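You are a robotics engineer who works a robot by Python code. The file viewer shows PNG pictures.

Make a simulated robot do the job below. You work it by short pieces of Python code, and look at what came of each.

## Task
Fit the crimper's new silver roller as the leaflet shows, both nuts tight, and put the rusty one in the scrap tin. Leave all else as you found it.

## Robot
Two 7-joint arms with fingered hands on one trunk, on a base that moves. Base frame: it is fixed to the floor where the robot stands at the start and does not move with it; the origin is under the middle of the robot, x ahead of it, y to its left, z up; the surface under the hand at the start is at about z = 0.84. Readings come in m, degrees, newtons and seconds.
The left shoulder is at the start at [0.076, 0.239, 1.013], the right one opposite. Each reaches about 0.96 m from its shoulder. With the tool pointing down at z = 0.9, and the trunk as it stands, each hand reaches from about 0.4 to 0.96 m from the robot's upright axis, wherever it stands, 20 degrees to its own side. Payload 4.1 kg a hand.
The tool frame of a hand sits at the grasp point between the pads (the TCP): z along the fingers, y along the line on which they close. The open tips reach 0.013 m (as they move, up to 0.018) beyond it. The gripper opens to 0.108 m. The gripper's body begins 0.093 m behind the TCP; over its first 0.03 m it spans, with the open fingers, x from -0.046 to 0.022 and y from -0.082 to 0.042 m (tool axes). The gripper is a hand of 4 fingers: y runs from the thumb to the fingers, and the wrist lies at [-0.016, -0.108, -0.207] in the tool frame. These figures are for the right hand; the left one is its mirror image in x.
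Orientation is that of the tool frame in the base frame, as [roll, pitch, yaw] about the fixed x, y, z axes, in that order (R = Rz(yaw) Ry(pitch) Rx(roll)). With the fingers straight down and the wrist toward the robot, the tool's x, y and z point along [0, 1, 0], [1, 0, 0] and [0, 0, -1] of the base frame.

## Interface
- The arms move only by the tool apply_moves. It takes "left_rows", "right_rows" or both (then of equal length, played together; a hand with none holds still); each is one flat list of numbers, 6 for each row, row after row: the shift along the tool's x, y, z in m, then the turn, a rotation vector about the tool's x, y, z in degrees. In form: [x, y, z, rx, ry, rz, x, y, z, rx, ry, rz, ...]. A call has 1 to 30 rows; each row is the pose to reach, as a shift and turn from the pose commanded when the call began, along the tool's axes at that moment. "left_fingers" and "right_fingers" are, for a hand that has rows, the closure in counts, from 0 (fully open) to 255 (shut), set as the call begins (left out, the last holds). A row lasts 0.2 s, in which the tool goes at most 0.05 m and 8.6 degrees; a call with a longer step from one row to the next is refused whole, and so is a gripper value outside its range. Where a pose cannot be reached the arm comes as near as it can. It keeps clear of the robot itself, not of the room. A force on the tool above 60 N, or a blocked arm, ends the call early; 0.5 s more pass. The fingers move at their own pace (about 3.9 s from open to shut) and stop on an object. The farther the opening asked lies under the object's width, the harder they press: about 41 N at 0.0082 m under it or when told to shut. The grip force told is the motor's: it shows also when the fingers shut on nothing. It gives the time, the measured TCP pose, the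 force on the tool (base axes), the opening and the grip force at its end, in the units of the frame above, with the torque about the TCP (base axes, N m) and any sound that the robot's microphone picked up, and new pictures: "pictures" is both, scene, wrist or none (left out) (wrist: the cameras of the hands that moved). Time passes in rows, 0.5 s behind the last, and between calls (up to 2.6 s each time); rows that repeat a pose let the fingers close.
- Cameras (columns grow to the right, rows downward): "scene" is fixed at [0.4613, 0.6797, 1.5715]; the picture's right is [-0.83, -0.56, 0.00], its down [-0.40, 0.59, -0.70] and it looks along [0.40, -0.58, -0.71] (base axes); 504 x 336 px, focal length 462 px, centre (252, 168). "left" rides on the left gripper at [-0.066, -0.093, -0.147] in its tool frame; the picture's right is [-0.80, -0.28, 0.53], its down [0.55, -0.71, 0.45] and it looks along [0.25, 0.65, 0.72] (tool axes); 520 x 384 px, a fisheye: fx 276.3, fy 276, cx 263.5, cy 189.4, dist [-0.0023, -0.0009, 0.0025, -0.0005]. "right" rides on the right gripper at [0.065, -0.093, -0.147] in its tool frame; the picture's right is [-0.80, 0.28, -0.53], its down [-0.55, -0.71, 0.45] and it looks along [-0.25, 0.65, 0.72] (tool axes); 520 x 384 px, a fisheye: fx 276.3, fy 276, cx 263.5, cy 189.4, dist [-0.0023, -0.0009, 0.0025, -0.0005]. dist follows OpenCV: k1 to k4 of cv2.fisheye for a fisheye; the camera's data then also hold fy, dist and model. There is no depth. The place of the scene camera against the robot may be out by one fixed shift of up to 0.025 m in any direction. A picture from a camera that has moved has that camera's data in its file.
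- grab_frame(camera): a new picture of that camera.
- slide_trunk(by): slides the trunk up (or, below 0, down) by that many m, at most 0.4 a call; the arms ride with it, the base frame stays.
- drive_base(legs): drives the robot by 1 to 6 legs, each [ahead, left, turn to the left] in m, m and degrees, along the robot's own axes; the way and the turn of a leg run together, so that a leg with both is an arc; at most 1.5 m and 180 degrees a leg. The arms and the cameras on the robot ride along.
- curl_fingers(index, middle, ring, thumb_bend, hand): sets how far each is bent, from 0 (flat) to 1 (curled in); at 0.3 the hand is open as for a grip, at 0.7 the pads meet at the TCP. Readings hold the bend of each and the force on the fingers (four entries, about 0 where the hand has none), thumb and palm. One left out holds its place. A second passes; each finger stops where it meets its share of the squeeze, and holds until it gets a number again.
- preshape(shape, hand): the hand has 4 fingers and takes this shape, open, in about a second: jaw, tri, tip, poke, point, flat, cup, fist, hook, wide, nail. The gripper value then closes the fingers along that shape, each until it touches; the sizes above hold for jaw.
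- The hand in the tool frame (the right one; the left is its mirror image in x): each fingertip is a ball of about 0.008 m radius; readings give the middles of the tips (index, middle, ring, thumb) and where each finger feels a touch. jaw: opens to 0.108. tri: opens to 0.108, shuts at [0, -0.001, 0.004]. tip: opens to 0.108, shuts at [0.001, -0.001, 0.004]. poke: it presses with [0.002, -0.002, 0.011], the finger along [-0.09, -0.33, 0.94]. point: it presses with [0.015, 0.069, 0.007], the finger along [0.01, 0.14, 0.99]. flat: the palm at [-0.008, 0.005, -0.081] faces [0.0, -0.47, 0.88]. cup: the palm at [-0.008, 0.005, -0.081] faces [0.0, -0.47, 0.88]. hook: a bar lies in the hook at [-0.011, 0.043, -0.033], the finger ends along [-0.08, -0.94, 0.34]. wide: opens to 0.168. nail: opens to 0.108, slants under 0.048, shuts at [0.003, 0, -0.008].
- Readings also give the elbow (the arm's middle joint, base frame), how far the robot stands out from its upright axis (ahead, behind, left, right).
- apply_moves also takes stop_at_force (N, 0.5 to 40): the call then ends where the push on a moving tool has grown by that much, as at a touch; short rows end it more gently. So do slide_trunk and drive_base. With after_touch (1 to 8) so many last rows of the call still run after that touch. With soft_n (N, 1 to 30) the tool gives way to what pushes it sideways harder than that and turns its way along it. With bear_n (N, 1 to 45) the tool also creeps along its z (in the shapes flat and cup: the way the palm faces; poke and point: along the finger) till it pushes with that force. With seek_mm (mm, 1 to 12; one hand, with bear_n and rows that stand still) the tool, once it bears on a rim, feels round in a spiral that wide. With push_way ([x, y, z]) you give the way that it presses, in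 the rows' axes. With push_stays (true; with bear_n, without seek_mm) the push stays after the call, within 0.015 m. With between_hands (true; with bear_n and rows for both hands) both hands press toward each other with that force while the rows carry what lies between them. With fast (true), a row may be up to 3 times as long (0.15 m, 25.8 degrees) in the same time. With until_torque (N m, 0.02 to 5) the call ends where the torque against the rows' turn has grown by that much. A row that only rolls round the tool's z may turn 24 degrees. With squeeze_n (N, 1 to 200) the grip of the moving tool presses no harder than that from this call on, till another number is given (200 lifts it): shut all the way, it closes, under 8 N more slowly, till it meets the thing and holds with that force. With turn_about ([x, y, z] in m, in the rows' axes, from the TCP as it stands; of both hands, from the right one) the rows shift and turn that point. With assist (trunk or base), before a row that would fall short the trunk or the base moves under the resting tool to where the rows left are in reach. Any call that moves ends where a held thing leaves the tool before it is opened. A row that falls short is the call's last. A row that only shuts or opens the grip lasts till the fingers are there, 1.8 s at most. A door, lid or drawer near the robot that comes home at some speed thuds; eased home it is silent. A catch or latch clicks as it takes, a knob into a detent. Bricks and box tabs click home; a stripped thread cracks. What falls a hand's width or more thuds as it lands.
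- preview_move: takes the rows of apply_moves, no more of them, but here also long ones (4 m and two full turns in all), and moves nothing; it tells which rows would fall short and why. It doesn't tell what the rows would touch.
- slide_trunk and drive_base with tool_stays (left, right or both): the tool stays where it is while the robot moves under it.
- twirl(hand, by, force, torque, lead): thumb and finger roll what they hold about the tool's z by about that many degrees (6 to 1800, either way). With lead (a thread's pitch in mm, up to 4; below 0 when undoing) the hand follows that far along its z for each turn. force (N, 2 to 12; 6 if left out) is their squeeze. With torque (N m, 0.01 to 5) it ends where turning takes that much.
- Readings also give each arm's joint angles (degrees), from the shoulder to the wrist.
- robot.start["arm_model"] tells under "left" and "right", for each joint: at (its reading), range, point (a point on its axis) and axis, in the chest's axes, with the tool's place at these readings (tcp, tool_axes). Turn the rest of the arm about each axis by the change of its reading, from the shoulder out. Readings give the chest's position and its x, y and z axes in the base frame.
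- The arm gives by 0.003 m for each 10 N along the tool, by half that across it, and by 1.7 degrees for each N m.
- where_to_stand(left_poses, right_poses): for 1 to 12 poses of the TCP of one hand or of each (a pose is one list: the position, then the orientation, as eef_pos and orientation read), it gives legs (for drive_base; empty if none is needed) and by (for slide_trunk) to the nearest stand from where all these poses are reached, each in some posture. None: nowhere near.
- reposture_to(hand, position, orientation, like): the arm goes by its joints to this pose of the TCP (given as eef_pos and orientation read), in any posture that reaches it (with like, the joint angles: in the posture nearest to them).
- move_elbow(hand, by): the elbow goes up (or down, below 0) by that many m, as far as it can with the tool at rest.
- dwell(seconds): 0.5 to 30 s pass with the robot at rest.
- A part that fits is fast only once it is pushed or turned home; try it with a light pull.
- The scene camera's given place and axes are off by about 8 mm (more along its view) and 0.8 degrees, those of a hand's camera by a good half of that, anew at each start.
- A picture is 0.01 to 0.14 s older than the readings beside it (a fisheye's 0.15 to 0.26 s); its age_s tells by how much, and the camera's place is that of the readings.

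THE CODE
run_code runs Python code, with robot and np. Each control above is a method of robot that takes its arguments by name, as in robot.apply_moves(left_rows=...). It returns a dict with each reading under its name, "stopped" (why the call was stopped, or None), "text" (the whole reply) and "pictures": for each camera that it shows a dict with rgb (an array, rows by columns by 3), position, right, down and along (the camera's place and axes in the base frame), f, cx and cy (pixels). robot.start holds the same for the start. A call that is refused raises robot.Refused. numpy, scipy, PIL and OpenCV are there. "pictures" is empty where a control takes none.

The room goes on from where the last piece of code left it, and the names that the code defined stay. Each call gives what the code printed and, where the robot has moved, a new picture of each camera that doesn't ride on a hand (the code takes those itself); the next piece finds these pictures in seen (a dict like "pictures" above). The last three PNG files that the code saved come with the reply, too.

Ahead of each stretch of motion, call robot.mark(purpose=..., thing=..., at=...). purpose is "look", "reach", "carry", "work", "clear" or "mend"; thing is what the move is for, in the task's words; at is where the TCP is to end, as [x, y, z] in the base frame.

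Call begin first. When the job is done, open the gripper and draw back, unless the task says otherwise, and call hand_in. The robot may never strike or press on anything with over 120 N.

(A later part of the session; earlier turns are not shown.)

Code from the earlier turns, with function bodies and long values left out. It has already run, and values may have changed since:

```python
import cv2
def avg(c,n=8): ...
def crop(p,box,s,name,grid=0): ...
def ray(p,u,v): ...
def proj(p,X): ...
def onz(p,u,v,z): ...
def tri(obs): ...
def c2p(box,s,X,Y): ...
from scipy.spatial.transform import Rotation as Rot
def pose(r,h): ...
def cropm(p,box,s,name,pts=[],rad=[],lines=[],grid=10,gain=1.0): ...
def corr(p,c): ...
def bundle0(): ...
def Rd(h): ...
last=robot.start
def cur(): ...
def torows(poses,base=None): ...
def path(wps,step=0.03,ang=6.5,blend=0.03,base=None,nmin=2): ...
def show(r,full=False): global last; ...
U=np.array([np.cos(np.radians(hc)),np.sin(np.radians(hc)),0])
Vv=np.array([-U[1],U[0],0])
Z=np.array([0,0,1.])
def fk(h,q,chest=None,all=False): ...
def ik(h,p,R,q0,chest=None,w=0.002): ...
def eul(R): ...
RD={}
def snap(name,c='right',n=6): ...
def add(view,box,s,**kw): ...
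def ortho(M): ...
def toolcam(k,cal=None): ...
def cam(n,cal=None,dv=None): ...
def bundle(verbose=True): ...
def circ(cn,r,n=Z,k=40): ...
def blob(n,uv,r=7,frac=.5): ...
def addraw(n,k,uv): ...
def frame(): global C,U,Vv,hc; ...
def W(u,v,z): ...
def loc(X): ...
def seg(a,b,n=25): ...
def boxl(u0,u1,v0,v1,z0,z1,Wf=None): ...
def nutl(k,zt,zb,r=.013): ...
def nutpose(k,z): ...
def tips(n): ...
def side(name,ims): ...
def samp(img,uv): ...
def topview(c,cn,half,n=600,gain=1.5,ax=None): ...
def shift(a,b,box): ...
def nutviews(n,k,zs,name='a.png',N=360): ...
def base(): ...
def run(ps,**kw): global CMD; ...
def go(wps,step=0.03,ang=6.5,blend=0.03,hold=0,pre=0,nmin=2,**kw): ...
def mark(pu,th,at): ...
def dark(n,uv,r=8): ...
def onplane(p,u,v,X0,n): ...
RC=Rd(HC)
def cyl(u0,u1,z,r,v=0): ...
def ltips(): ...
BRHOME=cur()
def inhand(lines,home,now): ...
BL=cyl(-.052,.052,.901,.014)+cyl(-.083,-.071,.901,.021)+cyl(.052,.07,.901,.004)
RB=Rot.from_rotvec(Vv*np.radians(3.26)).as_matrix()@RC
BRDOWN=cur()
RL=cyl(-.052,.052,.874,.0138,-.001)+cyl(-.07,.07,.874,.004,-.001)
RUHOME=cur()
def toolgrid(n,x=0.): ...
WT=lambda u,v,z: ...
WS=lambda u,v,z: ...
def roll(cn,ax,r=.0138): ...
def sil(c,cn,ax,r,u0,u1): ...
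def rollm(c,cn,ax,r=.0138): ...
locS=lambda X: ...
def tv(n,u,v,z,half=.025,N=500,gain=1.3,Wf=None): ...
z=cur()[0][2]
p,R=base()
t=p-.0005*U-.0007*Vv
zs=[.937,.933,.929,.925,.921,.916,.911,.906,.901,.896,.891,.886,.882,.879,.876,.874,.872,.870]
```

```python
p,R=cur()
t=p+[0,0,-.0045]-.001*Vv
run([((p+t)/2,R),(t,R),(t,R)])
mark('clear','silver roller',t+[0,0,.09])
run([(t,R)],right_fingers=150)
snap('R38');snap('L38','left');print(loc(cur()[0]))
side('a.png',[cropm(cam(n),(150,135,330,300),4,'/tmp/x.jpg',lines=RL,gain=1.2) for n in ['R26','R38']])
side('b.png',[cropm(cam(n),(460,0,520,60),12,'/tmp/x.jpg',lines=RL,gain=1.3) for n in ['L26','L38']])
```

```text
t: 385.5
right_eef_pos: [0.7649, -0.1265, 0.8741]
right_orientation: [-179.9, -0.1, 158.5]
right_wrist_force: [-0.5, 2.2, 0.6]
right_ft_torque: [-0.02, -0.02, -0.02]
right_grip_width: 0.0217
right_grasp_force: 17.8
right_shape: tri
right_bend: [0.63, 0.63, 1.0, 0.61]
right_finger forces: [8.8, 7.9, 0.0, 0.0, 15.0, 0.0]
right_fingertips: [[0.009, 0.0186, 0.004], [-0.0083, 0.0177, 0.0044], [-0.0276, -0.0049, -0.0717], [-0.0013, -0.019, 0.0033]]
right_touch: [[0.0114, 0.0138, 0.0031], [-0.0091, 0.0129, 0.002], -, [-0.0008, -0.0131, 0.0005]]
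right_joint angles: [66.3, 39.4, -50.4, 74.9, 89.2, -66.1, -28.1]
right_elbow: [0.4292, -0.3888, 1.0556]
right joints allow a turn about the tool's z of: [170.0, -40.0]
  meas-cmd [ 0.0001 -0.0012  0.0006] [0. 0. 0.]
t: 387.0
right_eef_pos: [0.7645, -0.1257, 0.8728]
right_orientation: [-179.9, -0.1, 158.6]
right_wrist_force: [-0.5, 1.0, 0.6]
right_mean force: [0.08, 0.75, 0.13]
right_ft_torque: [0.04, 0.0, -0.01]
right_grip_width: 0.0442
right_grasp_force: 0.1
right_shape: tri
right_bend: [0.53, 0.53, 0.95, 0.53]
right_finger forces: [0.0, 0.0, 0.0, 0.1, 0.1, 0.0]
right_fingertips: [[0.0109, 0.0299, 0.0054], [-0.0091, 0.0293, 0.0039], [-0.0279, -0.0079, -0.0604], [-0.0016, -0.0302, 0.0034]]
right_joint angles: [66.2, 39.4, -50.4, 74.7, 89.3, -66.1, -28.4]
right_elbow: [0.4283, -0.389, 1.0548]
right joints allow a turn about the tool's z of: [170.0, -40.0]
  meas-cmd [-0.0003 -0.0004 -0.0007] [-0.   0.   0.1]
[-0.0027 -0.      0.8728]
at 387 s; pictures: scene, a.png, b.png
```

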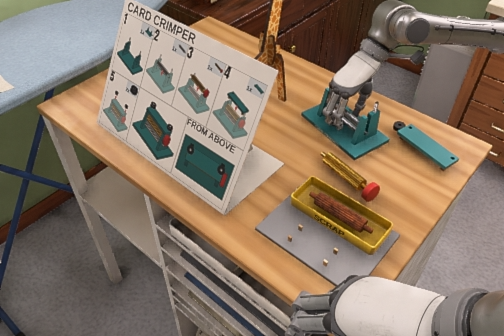

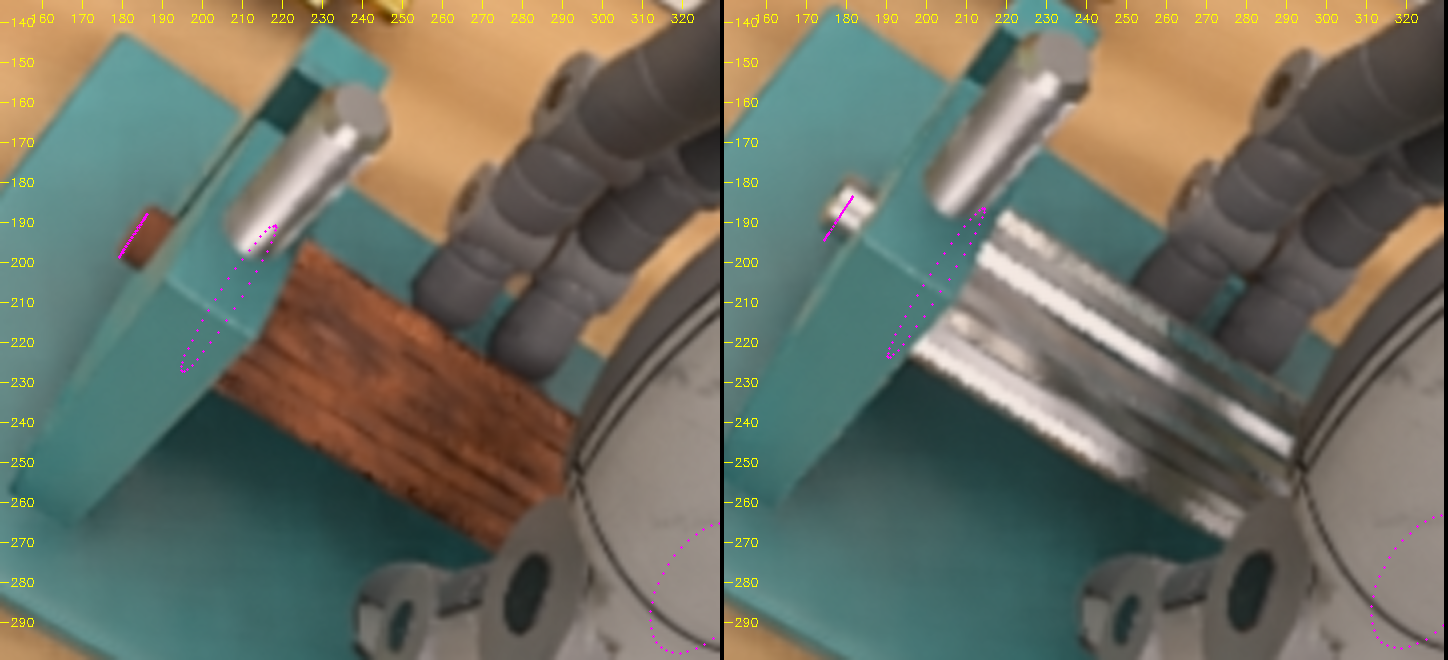

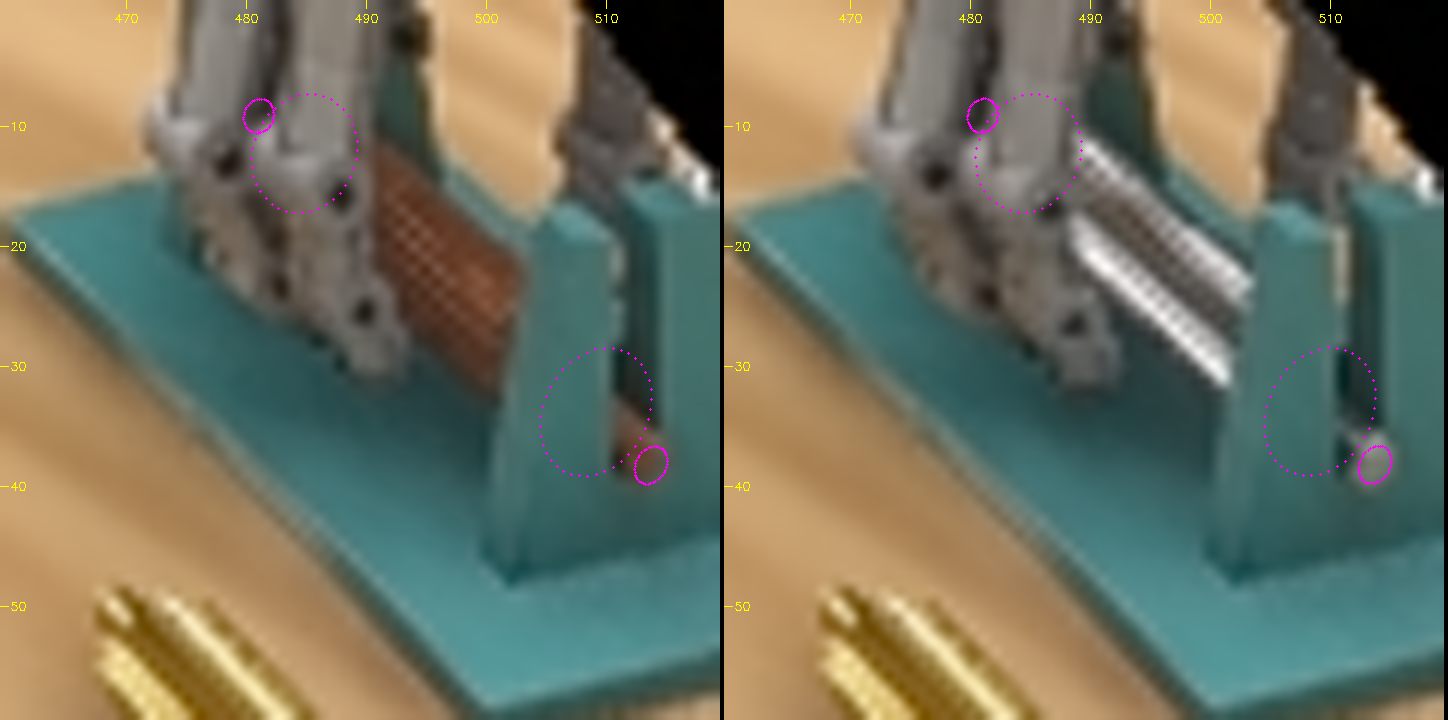

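```python
bg=np.array([.6903,.0191,.8577])
mark('reach','brass roller',bg)
p,R=base()
go([(np.r_[p[:2],.975],RC),(W(-.02,.016,.98),RC),(np.r_[bg[:2],.955],RB),(bg+[0,0,.002],RB)],blend=.03,step=.025,hold=1)
snap('R39');snap('S39','scene');snap('L39','left');print(cur()[0]-bg)
side('a.png',[cropm(cam(n),(140,140,330,310),4,'/tmp/x.jpg',lines=inhand(BL,BRHOME,BRDOWN),gain=1.2) for n in ['R24','R39']])
side('b.png',[cropm(cam(n),(310,75,370,130),12,'/tmp/x.jpg',lines=RL,gain=1.3) for n in ['S23','S39']])
```

```text
t: 390.8
right_eef_pos: [0.6896, 0.0187, 0.8582]
right_orientation: [180.0, -3.0, 158.6]
right_wrist_force: [-0.4, -0.2, 0.2]
right_ft_torque: [0.0, 0.05, -0.01]
right_grip_width: 0.0447
right_grasp_force: 0.2
right_shape: tri
right_bend: [0.53, 0.53, 0.95, 0.53]
right_finger forces: [0.0, 0.0, 0.0, 0.0, 0.0, 0.1]
right_fingertips: [[0.0109, 0.0299, 0.0054], [-0.0091, 0.0293, 0.0039], [-0.0279, -0.0079, -0.0604], [-0.0016, -0.0302, 0.0034]]
right_joint angles: [66.1, 32.4, -57.1, 88.9, 78.4, -61.5, -4.9]
right_elbow: [0.4417, -0.3489, 1.0331]
right joints allow a turn about the tool's z of: [180.0, -70.0]
  meas-cmd [-0.0007 -0.0004 -0.0015] [-0.09 -0.24 -0.04]
[-0.0007 -0.0004  0.0005]
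at 391 s; pictures: scene, a.png, b.png
```

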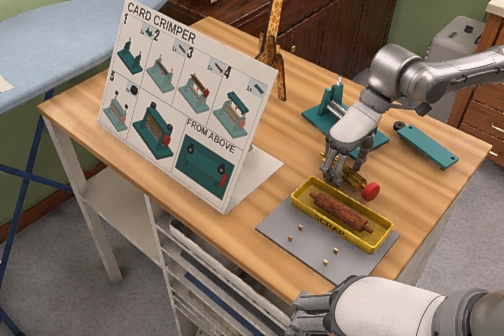

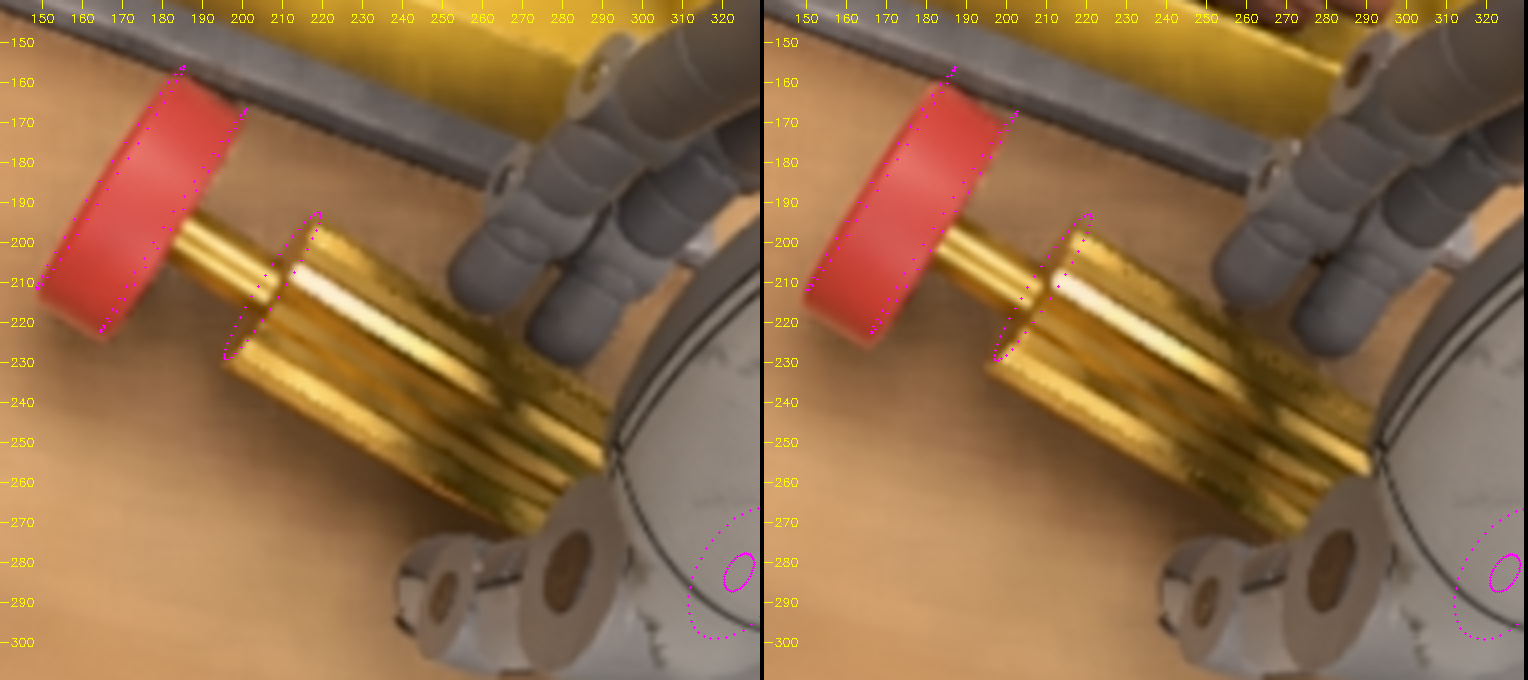

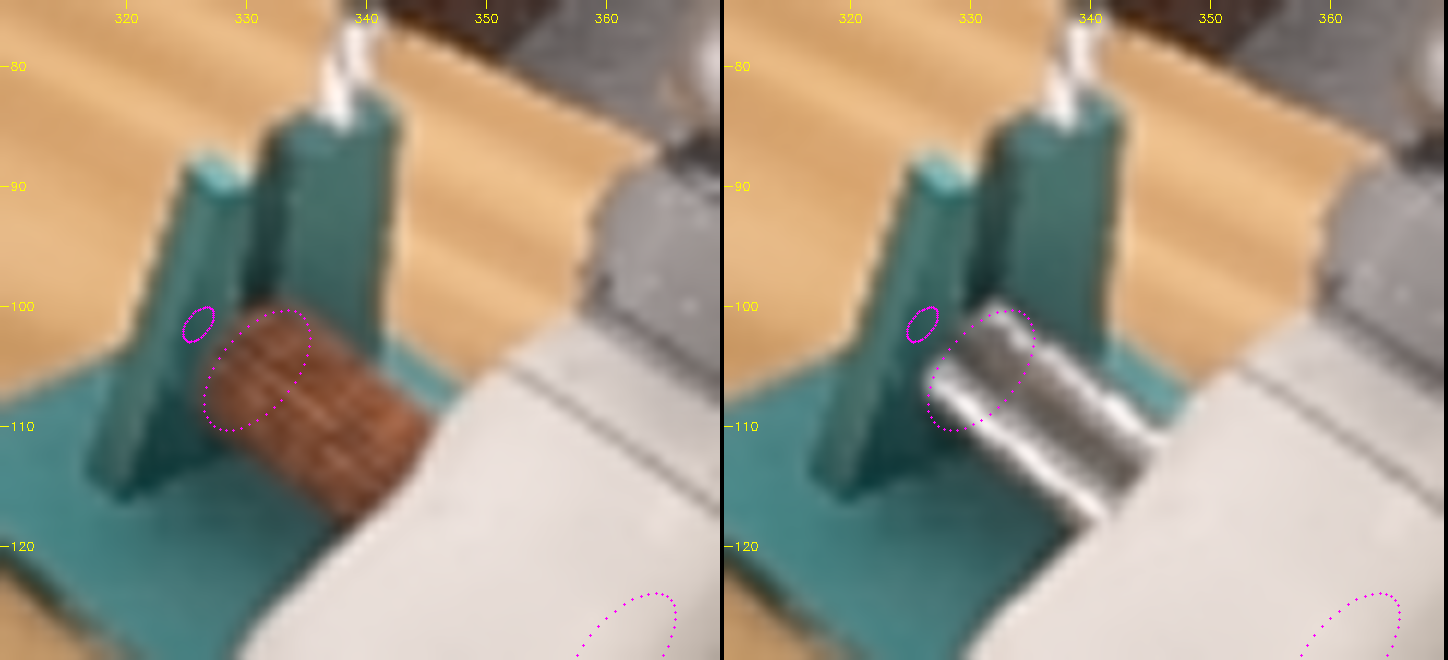

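```python
p,R=base(); t=p+[0,0,-.0009]-.0005*Vv
run([(t,R)]*6,right_fingers=255,squeeze_n=18)
snap('R40')
if last['right_grasp_force']>12 and last['right_grip_width']>.018:
    mark('carry','brass roller',BRHOME[0])
    go([(t+[0,0,.03],R),(t+[0,0,.10],R),(W(-.0083,.035,.968),RC),(W(-.0083,.0012,.966),RC),(W(-.0083,.0012,.944),RC)],blend=.035,step=.022,hold=2)
    snap('R41');snap('S41','scene'); print(loc(cur()[0])); z=cur()[0][2]
    side('a.png',[tv('R41',-.06,0,z-.0025),tv('R41',-.06,-.01,.924),tv('R41',-.06,-.01,.948)])
    side('b.png',[cropm(cam(n),(145,150,355,330),4,'/tmp/x.jpg',lines=inhand(BL,BRHOME,pose(RD[n],'right')),gain=1.2) for n in ['R22','R41']])
    side('c.png',[cropm(cam(n),(315,60,390,140),10,'/tmp/x.jpg',lines=inhand(BL,BRHOME,pose(RD[n],'right')),gain=1.2) for n in ['S22','S41']])
```

```text
t: 392.5
right_eef_pos: [0.6902, 0.017, 0.8564]
right_orientation: [180.0, -3.0, 158.6]
right_wrist_force: [-0.4, 0.7, -0.3]
right_mean force: [-0.08, 0.05, 0.16]
right_ft_torque: [0.02, 0.01, -0.01]
right_grip_width: 0.0217
right_grasp_force: 18.1
right_shape: tri
right_bend: [0.63, 0.63, 0.98, 0.61]
right_finger forces: [9.9, 7.2, 0.0, 0.0, 17.1, 0.0]
right_fingertips: [[0.01, 0.0168, 0.0032], [-0.01, 0.018, 0.0048], [-0.0275, -0.0068, -0.0644], [-0.0017, -0.0209, 0.0021]]
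right_touch: [[0.0098, 0.0126, 0.0032], [-0.0094, 0.0125, 0.0007], -, [-0.0011, -0.0152, 0.0026]]
right_joint angles: [66.0, 32.4, -57.1, 89.0, 78.3, -61.5, -5.0]
right_elbow: [0.4411, -0.3503, 1.032]
right joints allow a turn about the tool's z of: [180.0, -70.0]
  meas-cmd [ 0.0001 -0.0016 -0.0024] [-0.09 -0.24 -0.04]
t: 396.6
right_eef_pos: [0.7601, -0.1229, 0.9434]
right_orientation: [-179.9, 0.0, 158.8]
right_wrist_force: [0.2, 0.2, -2.8]
right_mean force: [-0.15, 0.18, -2.83]
right_ft_torque: [0.03, -0.03, -0.02]
right_grip_width: 0.0195
right_grasp_force: 18.3
right_shape: tri
right_bend: [0.63, 0.63, 1.0, 0.61]
right_finger forces: [9.0, 7.5, 0.0, 0.0, 16.7, 0.0]
right_fingertips: [[0.0088, 0.0171, 0.0058], [-0.0087, 0.0174, 0.0039], [-0.0267, -0.0042, -0.0705], [-0.0017, -0.0209, 0.0021]]
right_touch: [[0.0091, 0.0119, 0.0028], [-0.0086, 0.0122, 0.0016], -, [-0.0014, -0.0154, 0.0027]]
right_joint angles: [70.9, 41.8, -48.8, 77.8, 91.5, -70.5, -24.3]
right_elbow: [0.4352, -0.3947, 1.0946]
right joints allow a turn about the tool's z of: [180.0, -40.0]
  meas-cmd [ 0.0004 -0.0004 -0.0006] [-0.09  0.04  0.16]
[-0.0078  0.001   0.9434]
at 397 s; pictures: scene, a.png, b.png, c.png
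```

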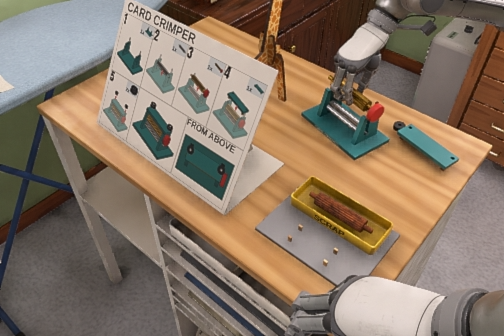

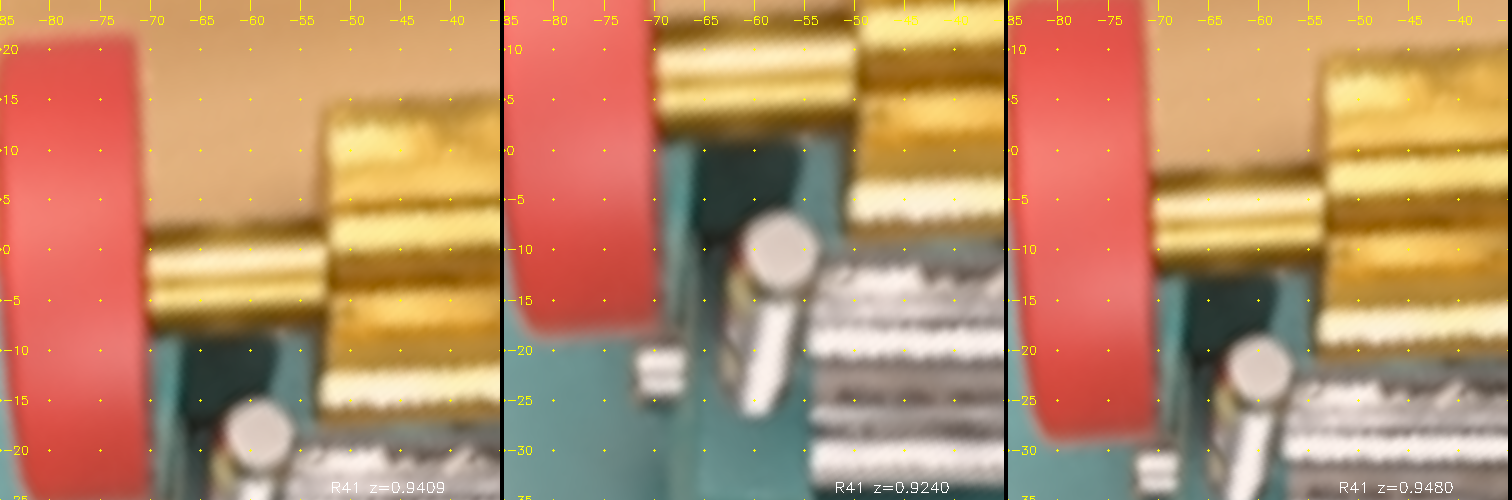

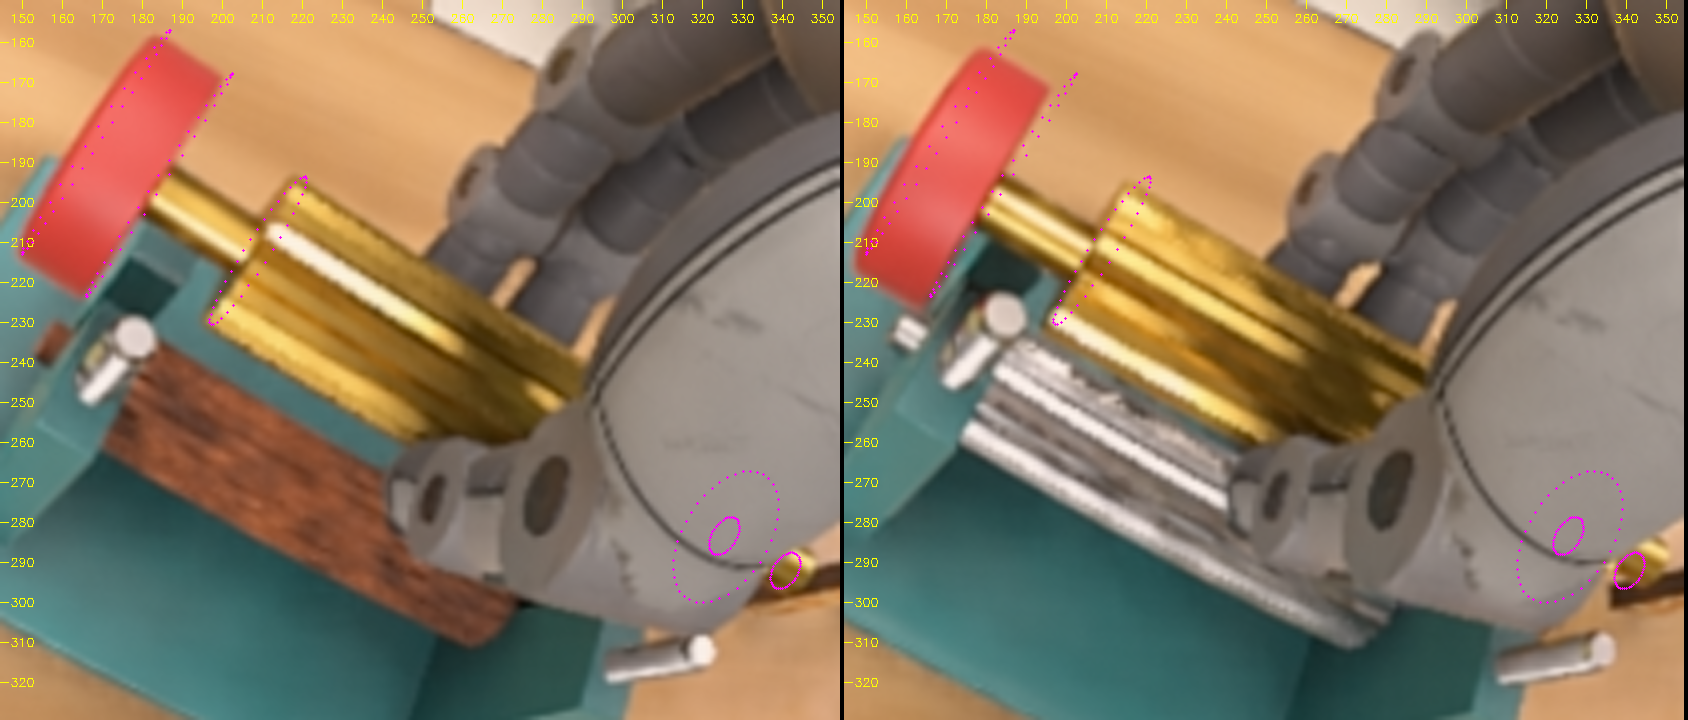

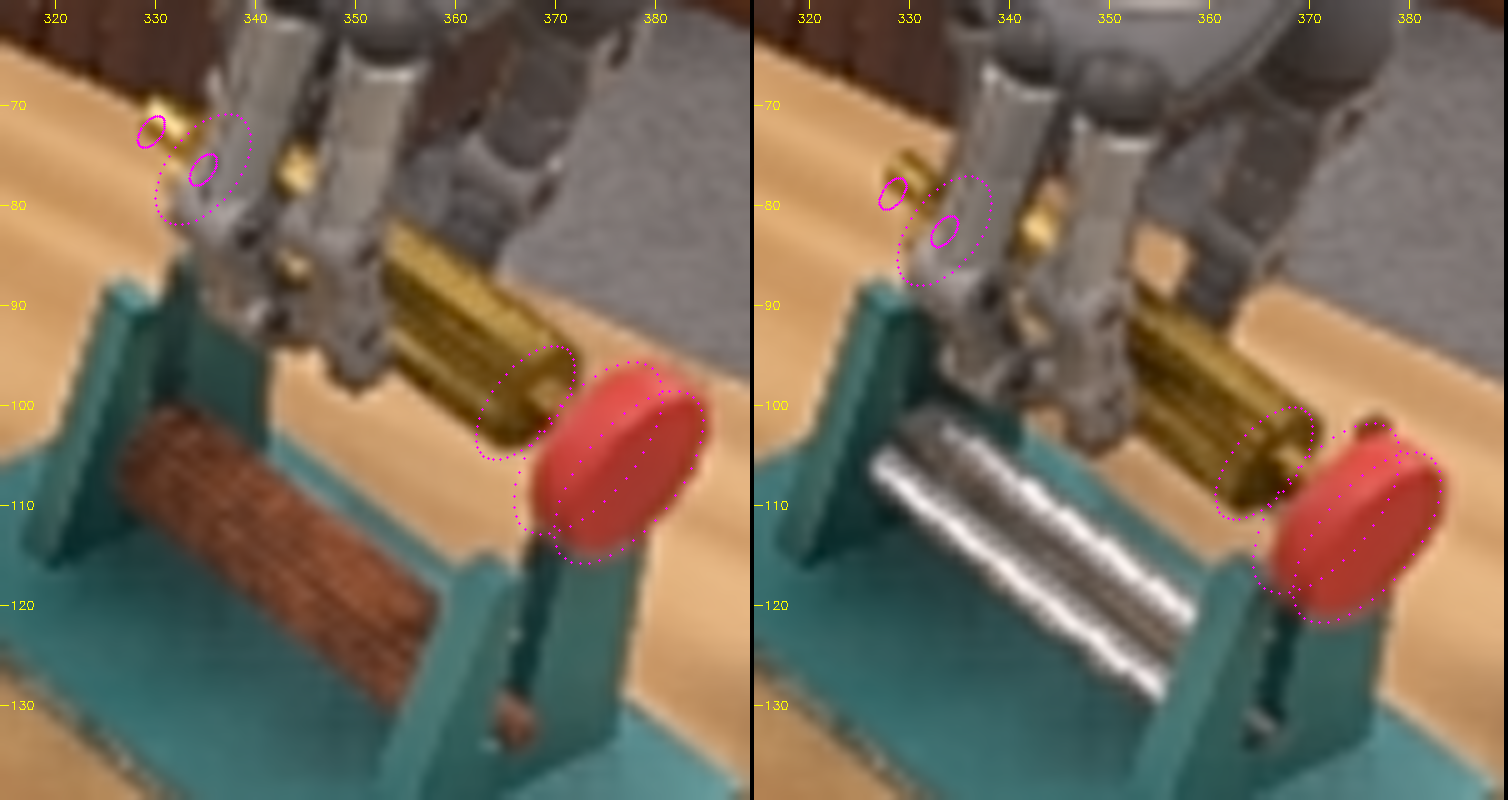

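```python
E={}
for n,kr,ks,fr,fs in [('22',(89,143),(630,470),(803,567),(155,115)),('41',(76,156),(618,537),(813,556),(151,168))]:
    K,e1=tri([(cam('R'+n),*c2p((145,150),4,*kr)),(cam('S'+n),*c2p((315,60),10,*ks))])
    F,e2=tri([(cam('R'+n),*c2p((145,150),4,*fr)),(cam('S'+n),*c2p((315,60),10,*fs))])
    t=loc(pose(RD['R'+n],'right')[0]); d=loc(F)-loc(K); E[n]=(loc(K)-t,loc(F)-t)
    print(n,loc(K),loc(F),E[n],'pitch',np.degrees(np.arctan2(d[2],d[0])),'yaw',np.degrees(np.arctan2(d[1],d[0])),e1,e2)
def brassm(c,K,F):
    ax=(F-K)/np.linalg.norm(F-K); cn=K+.083*ax
    return rollm(c,cn,ax)+[circ(cn-s*ax,.02,ax) for s in (.071,.083)]
t=loc(cur()[0]); K=W(*(E['41'][0]+t)); F=W(*(E['41'][1]+t))
cropm(cam('R41'),(140,150,360,310),7,'a.png',lines=brassm(cam('R41'),K,F))
cropm(cam('S41'),(320,68,390,128),14,'b.png',lines=brassm(cam('S41'),K,F));
```

```text
22 [-0.0806 -0.0022  0.9564] [ 0.0722 -0.0016  0.96  ] (array([-0.0739, -0.0012, -0.0021]), array([ 0.0789, -0.0006,  0.0015])) pitch 1.34557403744589 yaw 0.21868823882116906 [array([1.1, 0.1]), array([0.3, 0.2])] [array([-0.3, -0. ]), array([-0. , -0.1])]
41 [-0.0821 -0.0021  0.9392] [0.0686 0.001  0.9489] (array([-0.0743, -0.0031, -0.0042]), array([0.0764, 0.0001, 0.0055])) pitch 3.658719107690337 yaw 1.2111915450314583 [array([1.5, 0.1]), array([0.4, 0.2])] [array([-0.6, -0.1]), array([-0.1, -0.2])]
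at 397 s; pictures: a.png, b.png
```

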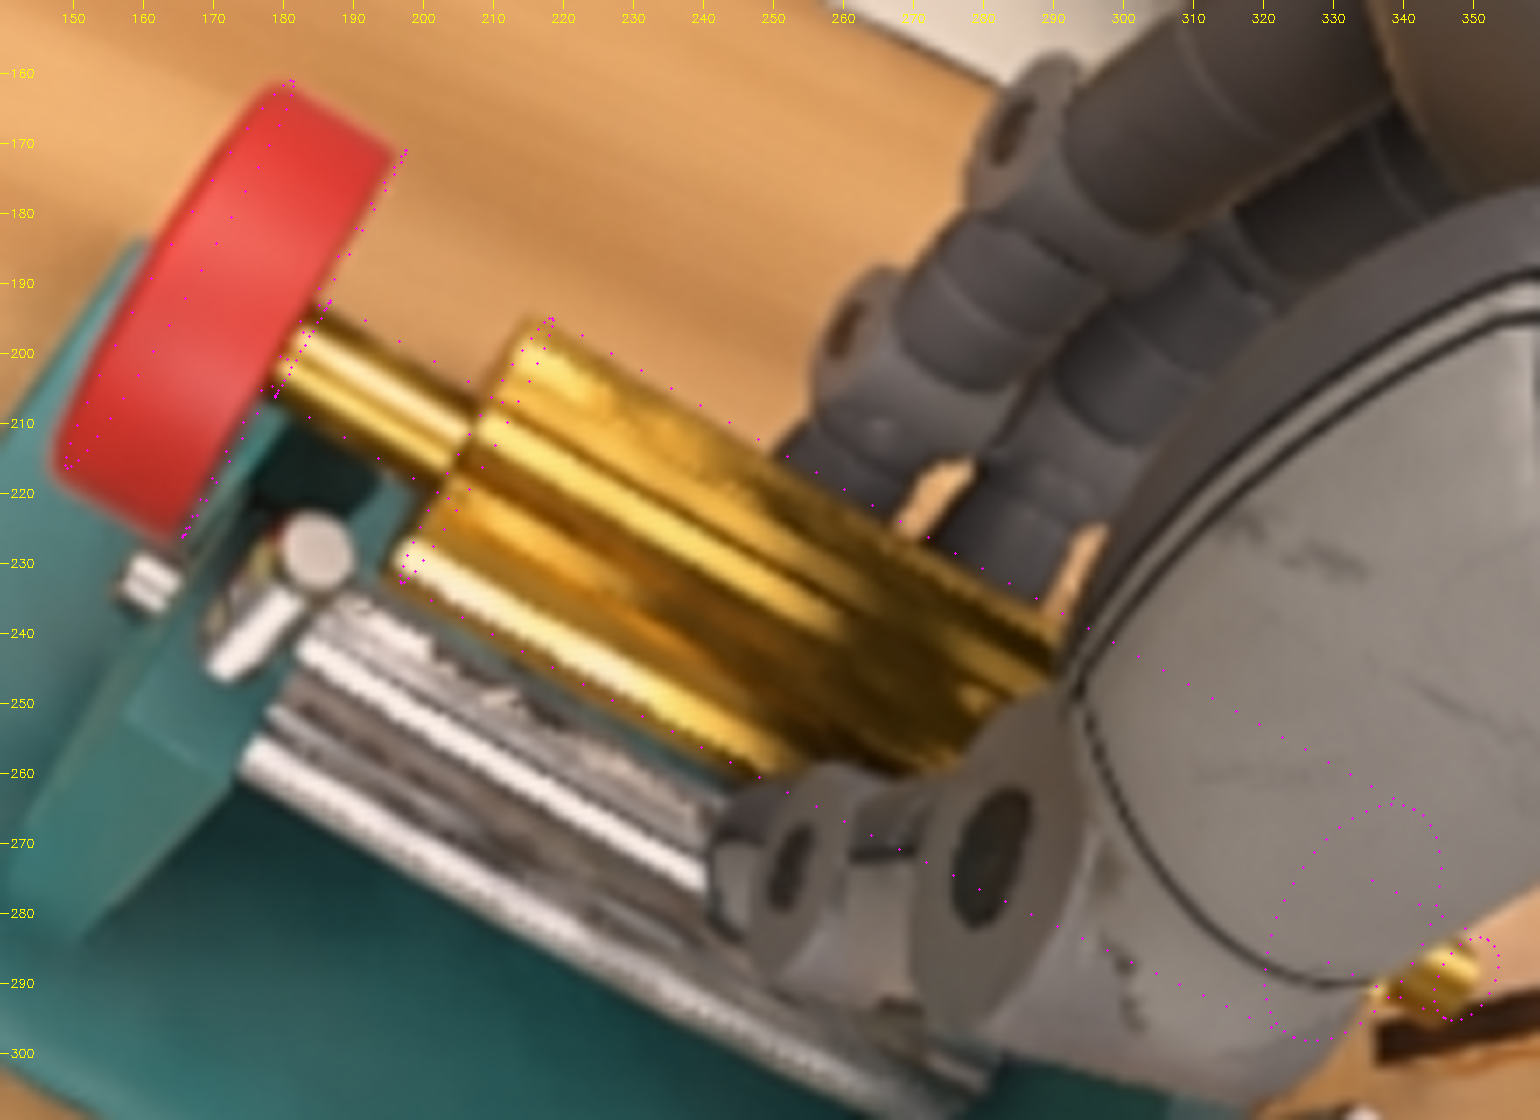

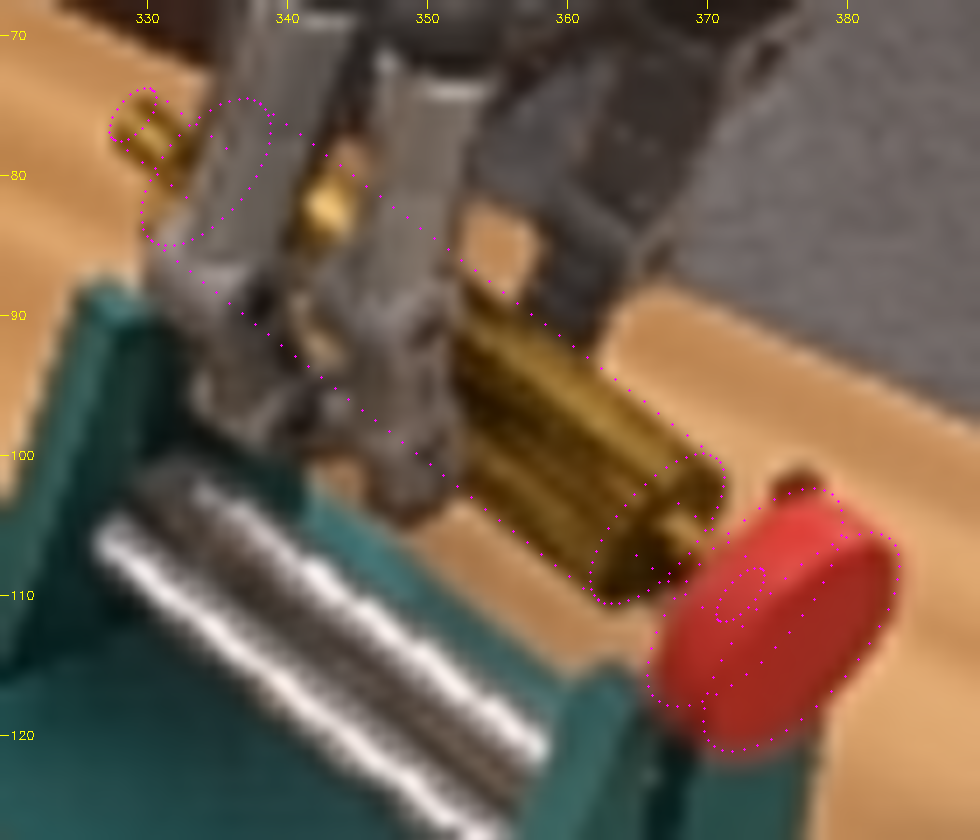

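```python
p,R=base()
dR=Rot.from_rotvec(Vv*np.radians(2.8)+Z*np.radians(-1.0)); R2=dR.as_matrix()@R; Rh=Rot.from_rotvec(dR.as_rotvec()/2).as_matrix()@R
t=p-.0003*Vv-.0001*U
ps=[(np.r_[t[:2],.943],Rh),(np.r_[t[:2],.9415],R2)]+[(np.r_[t[:2],z],R2) for z in [.939,.936,.932,.928,.924,.920,.915,.910,.906,.9035,.902,.902]]
run(ps,stop_at_force=10)
snap('R42');snap('S42','scene');snap('L42','left');print(loc(cur()[0]))
side('a.png',[cropm(cam(n),(140,145,330,300),4,'/tmp/x.jpg',lines=BL,gain=1.2) for n in ['R21','R42']])
side('b.png',[cropm(cam(n),(460,0,520,60),12,'/tmp/x.jpg',lines=BL,gain=1.3) for n in ['L20','L42']])
```

```text
t: 399.9
right_eef_pos: [0.7591, -0.1228, 0.9032]
right_orientation: [-180.0, -2.6, 157.7]
right_wrist_force: [0.6, 2.4, 1.8]
right_ft_torque: [-0.04, -0.03, 0.02]
right_grip_width: 0.0192
right_grasp_force: 17.9
right_shape: tri
right_bend: [0.62, 0.63, 1.0, 0.61]
right_finger forces: [10.4, 8.1, 0.0, 0.1, 16.2, 0.0]
right_fingertips: [[0.0106, 0.0167, 0.0052], [-0.0103, 0.0188, 0.0038], [-0.0267, -0.0042, -0.0705], [-0.0017, -0.0209, 0.0021]]
right_touch: [[0.0105, 0.013, 0.0041], [-0.0093, 0.0135, 0.0028], -, [-0.0013, -0.0133, 0.0026]]
right_joint angles: [68.1, 40.0, -49.0, 75.2, 91.4, -69.2, -25.6]
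right_elbow: [0.4346, -0.3922, 1.0688]
right joints allow a turn about the tool's z of: [170.0, -40.0]
  meas-cmd [-0.0004 -0.      0.0012] [-0.05 -0.19  0.06]
[-0.0087  0.0007  0.9032]
at 400 s; pictures: scene, a.png, b.png
```

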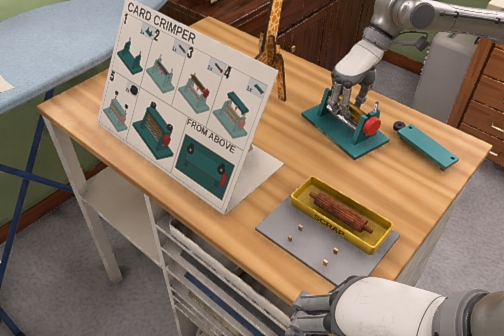

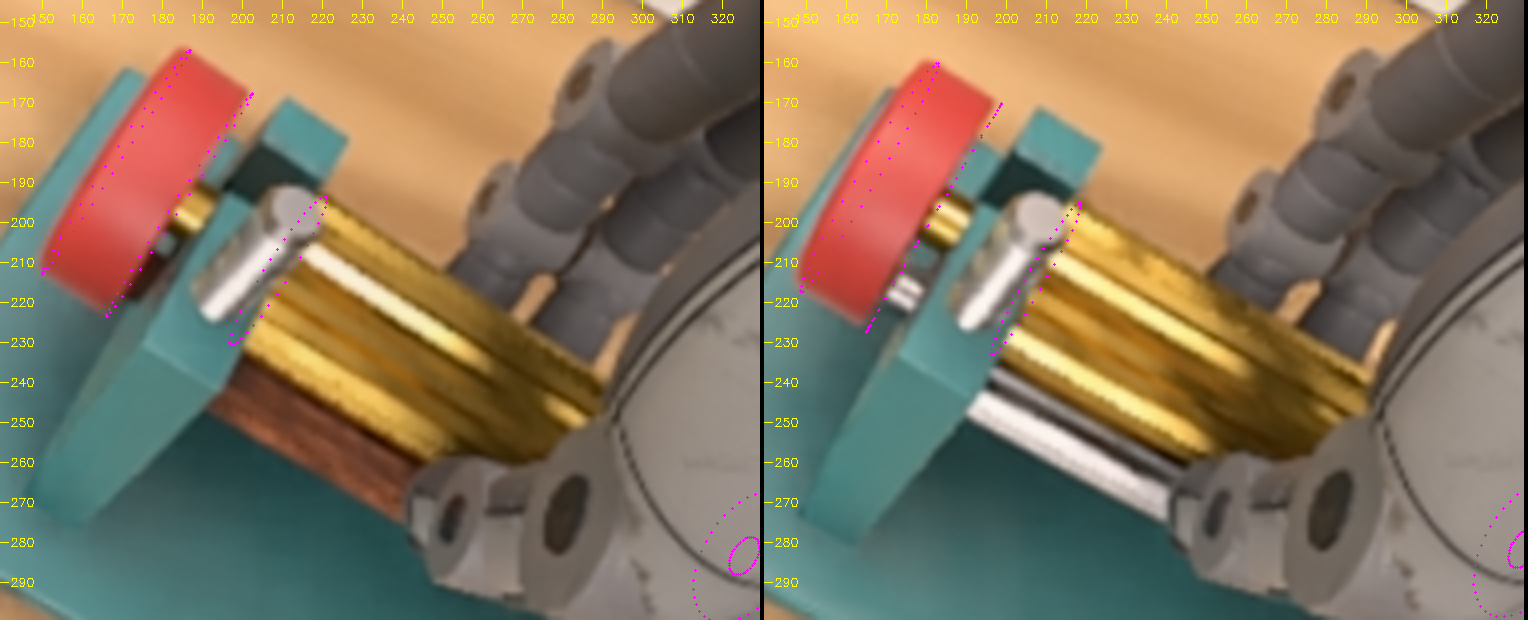

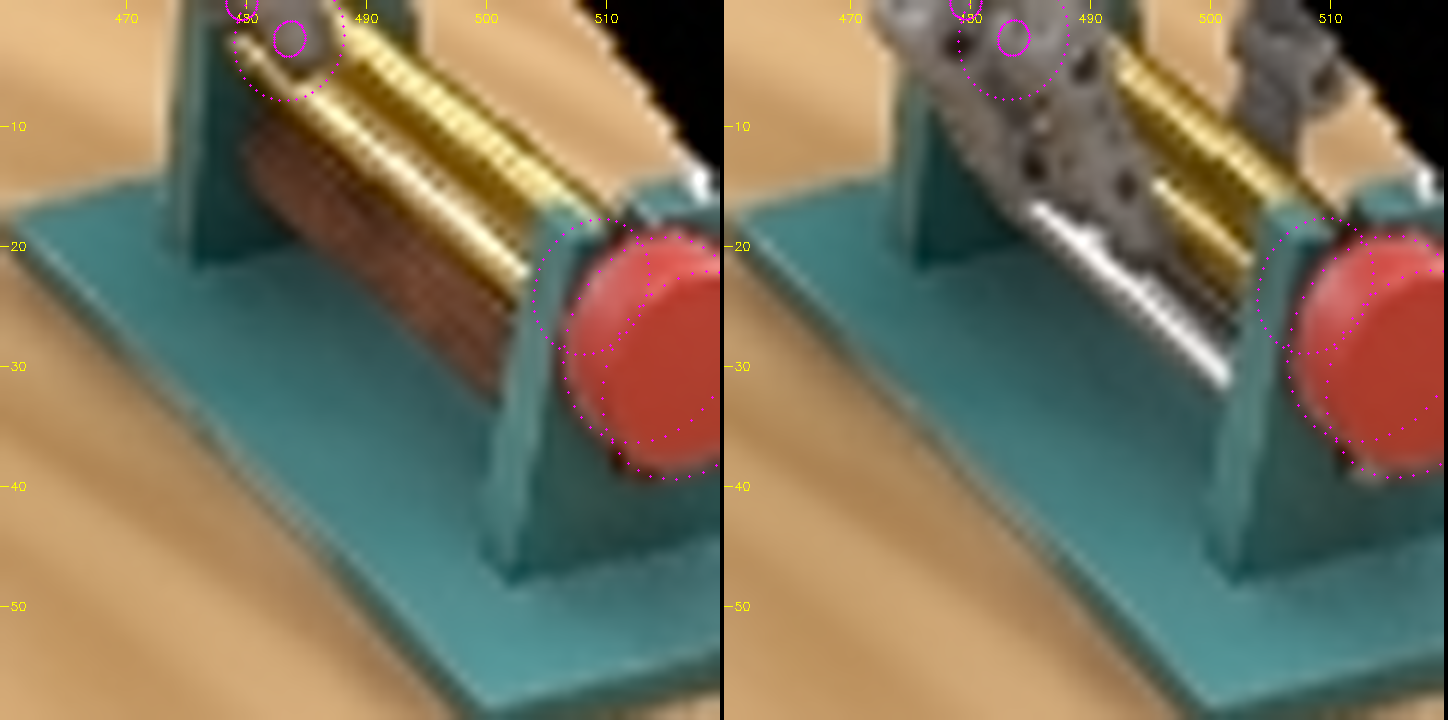

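```python
p,R=base()
mark('clear','brass roller',p+[0,0,.08])
run([(p,R)],right_fingers=150)
cg=np.array([.5781,-.1591,.8622])
mark('reach','cap',cg)
go([(np.r_[p[:2],.99],RC),(W(-.10,-.005,.99),RC),(np.r_[cg[:2],.955],RC),(cg+[0,0,-.0005],RC)],blend=.033,step=.026,hold=1,right_fingers=112)
snap('R43');snap('S43','scene');snap('L43','left');print(cur()[0]-cg)
side('a.png',[cropm(cam(n),(150,150,365,330),4,'/tmp/x.jpg',gain=1.2) for n in ['R19','R43']])
side('b.png',[cropm(cam(n),(312,72,388,148),10,'/tmp/x.jpg',lines=BL,gain=1.3) for n in ['S18','S43']])
```

```text
t: 402.4
right_eef_pos: [0.7586, -0.1228, 0.9036]
right_orientation: [180.0, -2.8, 157.7]
right_wrist_force: [1.2, 1.0, 0.2]
right_mean force: [0.44, 0.61, -0.41]
right_ft_torque: [0.02, -0.02, 0.02]
right_grip_width: 0.0443
right_grasp_force: 0.0
right_shape: tri
right_bend: [0.53, 0.54, 0.95, 0.54]
right_finger forces: [0.1, 0.1, 0.0, 0.0, 0.0, 0.0]
right_fingertips: [[0.0103, 0.0295, 0.0042], [-0.0106, 0.0294, 0.0044], [-0.0262, -0.0083, -0.0597], [-0.0017, -0.0318, 0.0024]]
right_joint angles: [68.1, 40.1, -48.9, 75.4, 91.4, -69.3, -25.4]
right_elbow: [0.4346, -0.3922, 1.0688]
right joints allow a turn about the tool's z of: [170.0, -40.0]
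  meas-cmd [-0.0009 -0.      0.0016] [ 0.02 -0.01  0.06]
t: 406.9
right_eef_pos: [0.5787, -0.1604, 0.8591]
right_orientation: [179.6, 0.0, 158.7]
right_wrist_force: [0.7, -0.4, -0.1]
right_ft_torque: [0.01, 0.0, 0.03]
right_grip_width: 0.0576
right_grasp_force: 0.2
right_shape: tri
right_bend: [0.48, 0.47, 0.95, 0.49]
right_finger forces: [0.0, 0.0, 0.1, 0.1, 0.0, 0.0]
right_fingertips: [[0.0102, 0.0372, 0.0038], [-0.0094, 0.0373, 0.005], [-0.0262, -0.0083, -0.0597], [-0.0034, -0.038, 0.0023]]
right_joint angles: [47.7, 59.6, -47.3, 120.6, 79.1, -60.7, -5.2]
right_elbow: [0.3217, -0.5232, 1.0333]
right joints allow a turn about the tool's z of: [150.0, -180.0]
  meas-cmd [ 0.0006 -0.0013 -0.0026] [ 0.37 -0.15  0.06]
[ 0.0006 -0.0013 -0.0031]
at 407 s; pictures: scene, a.png, b.png
```

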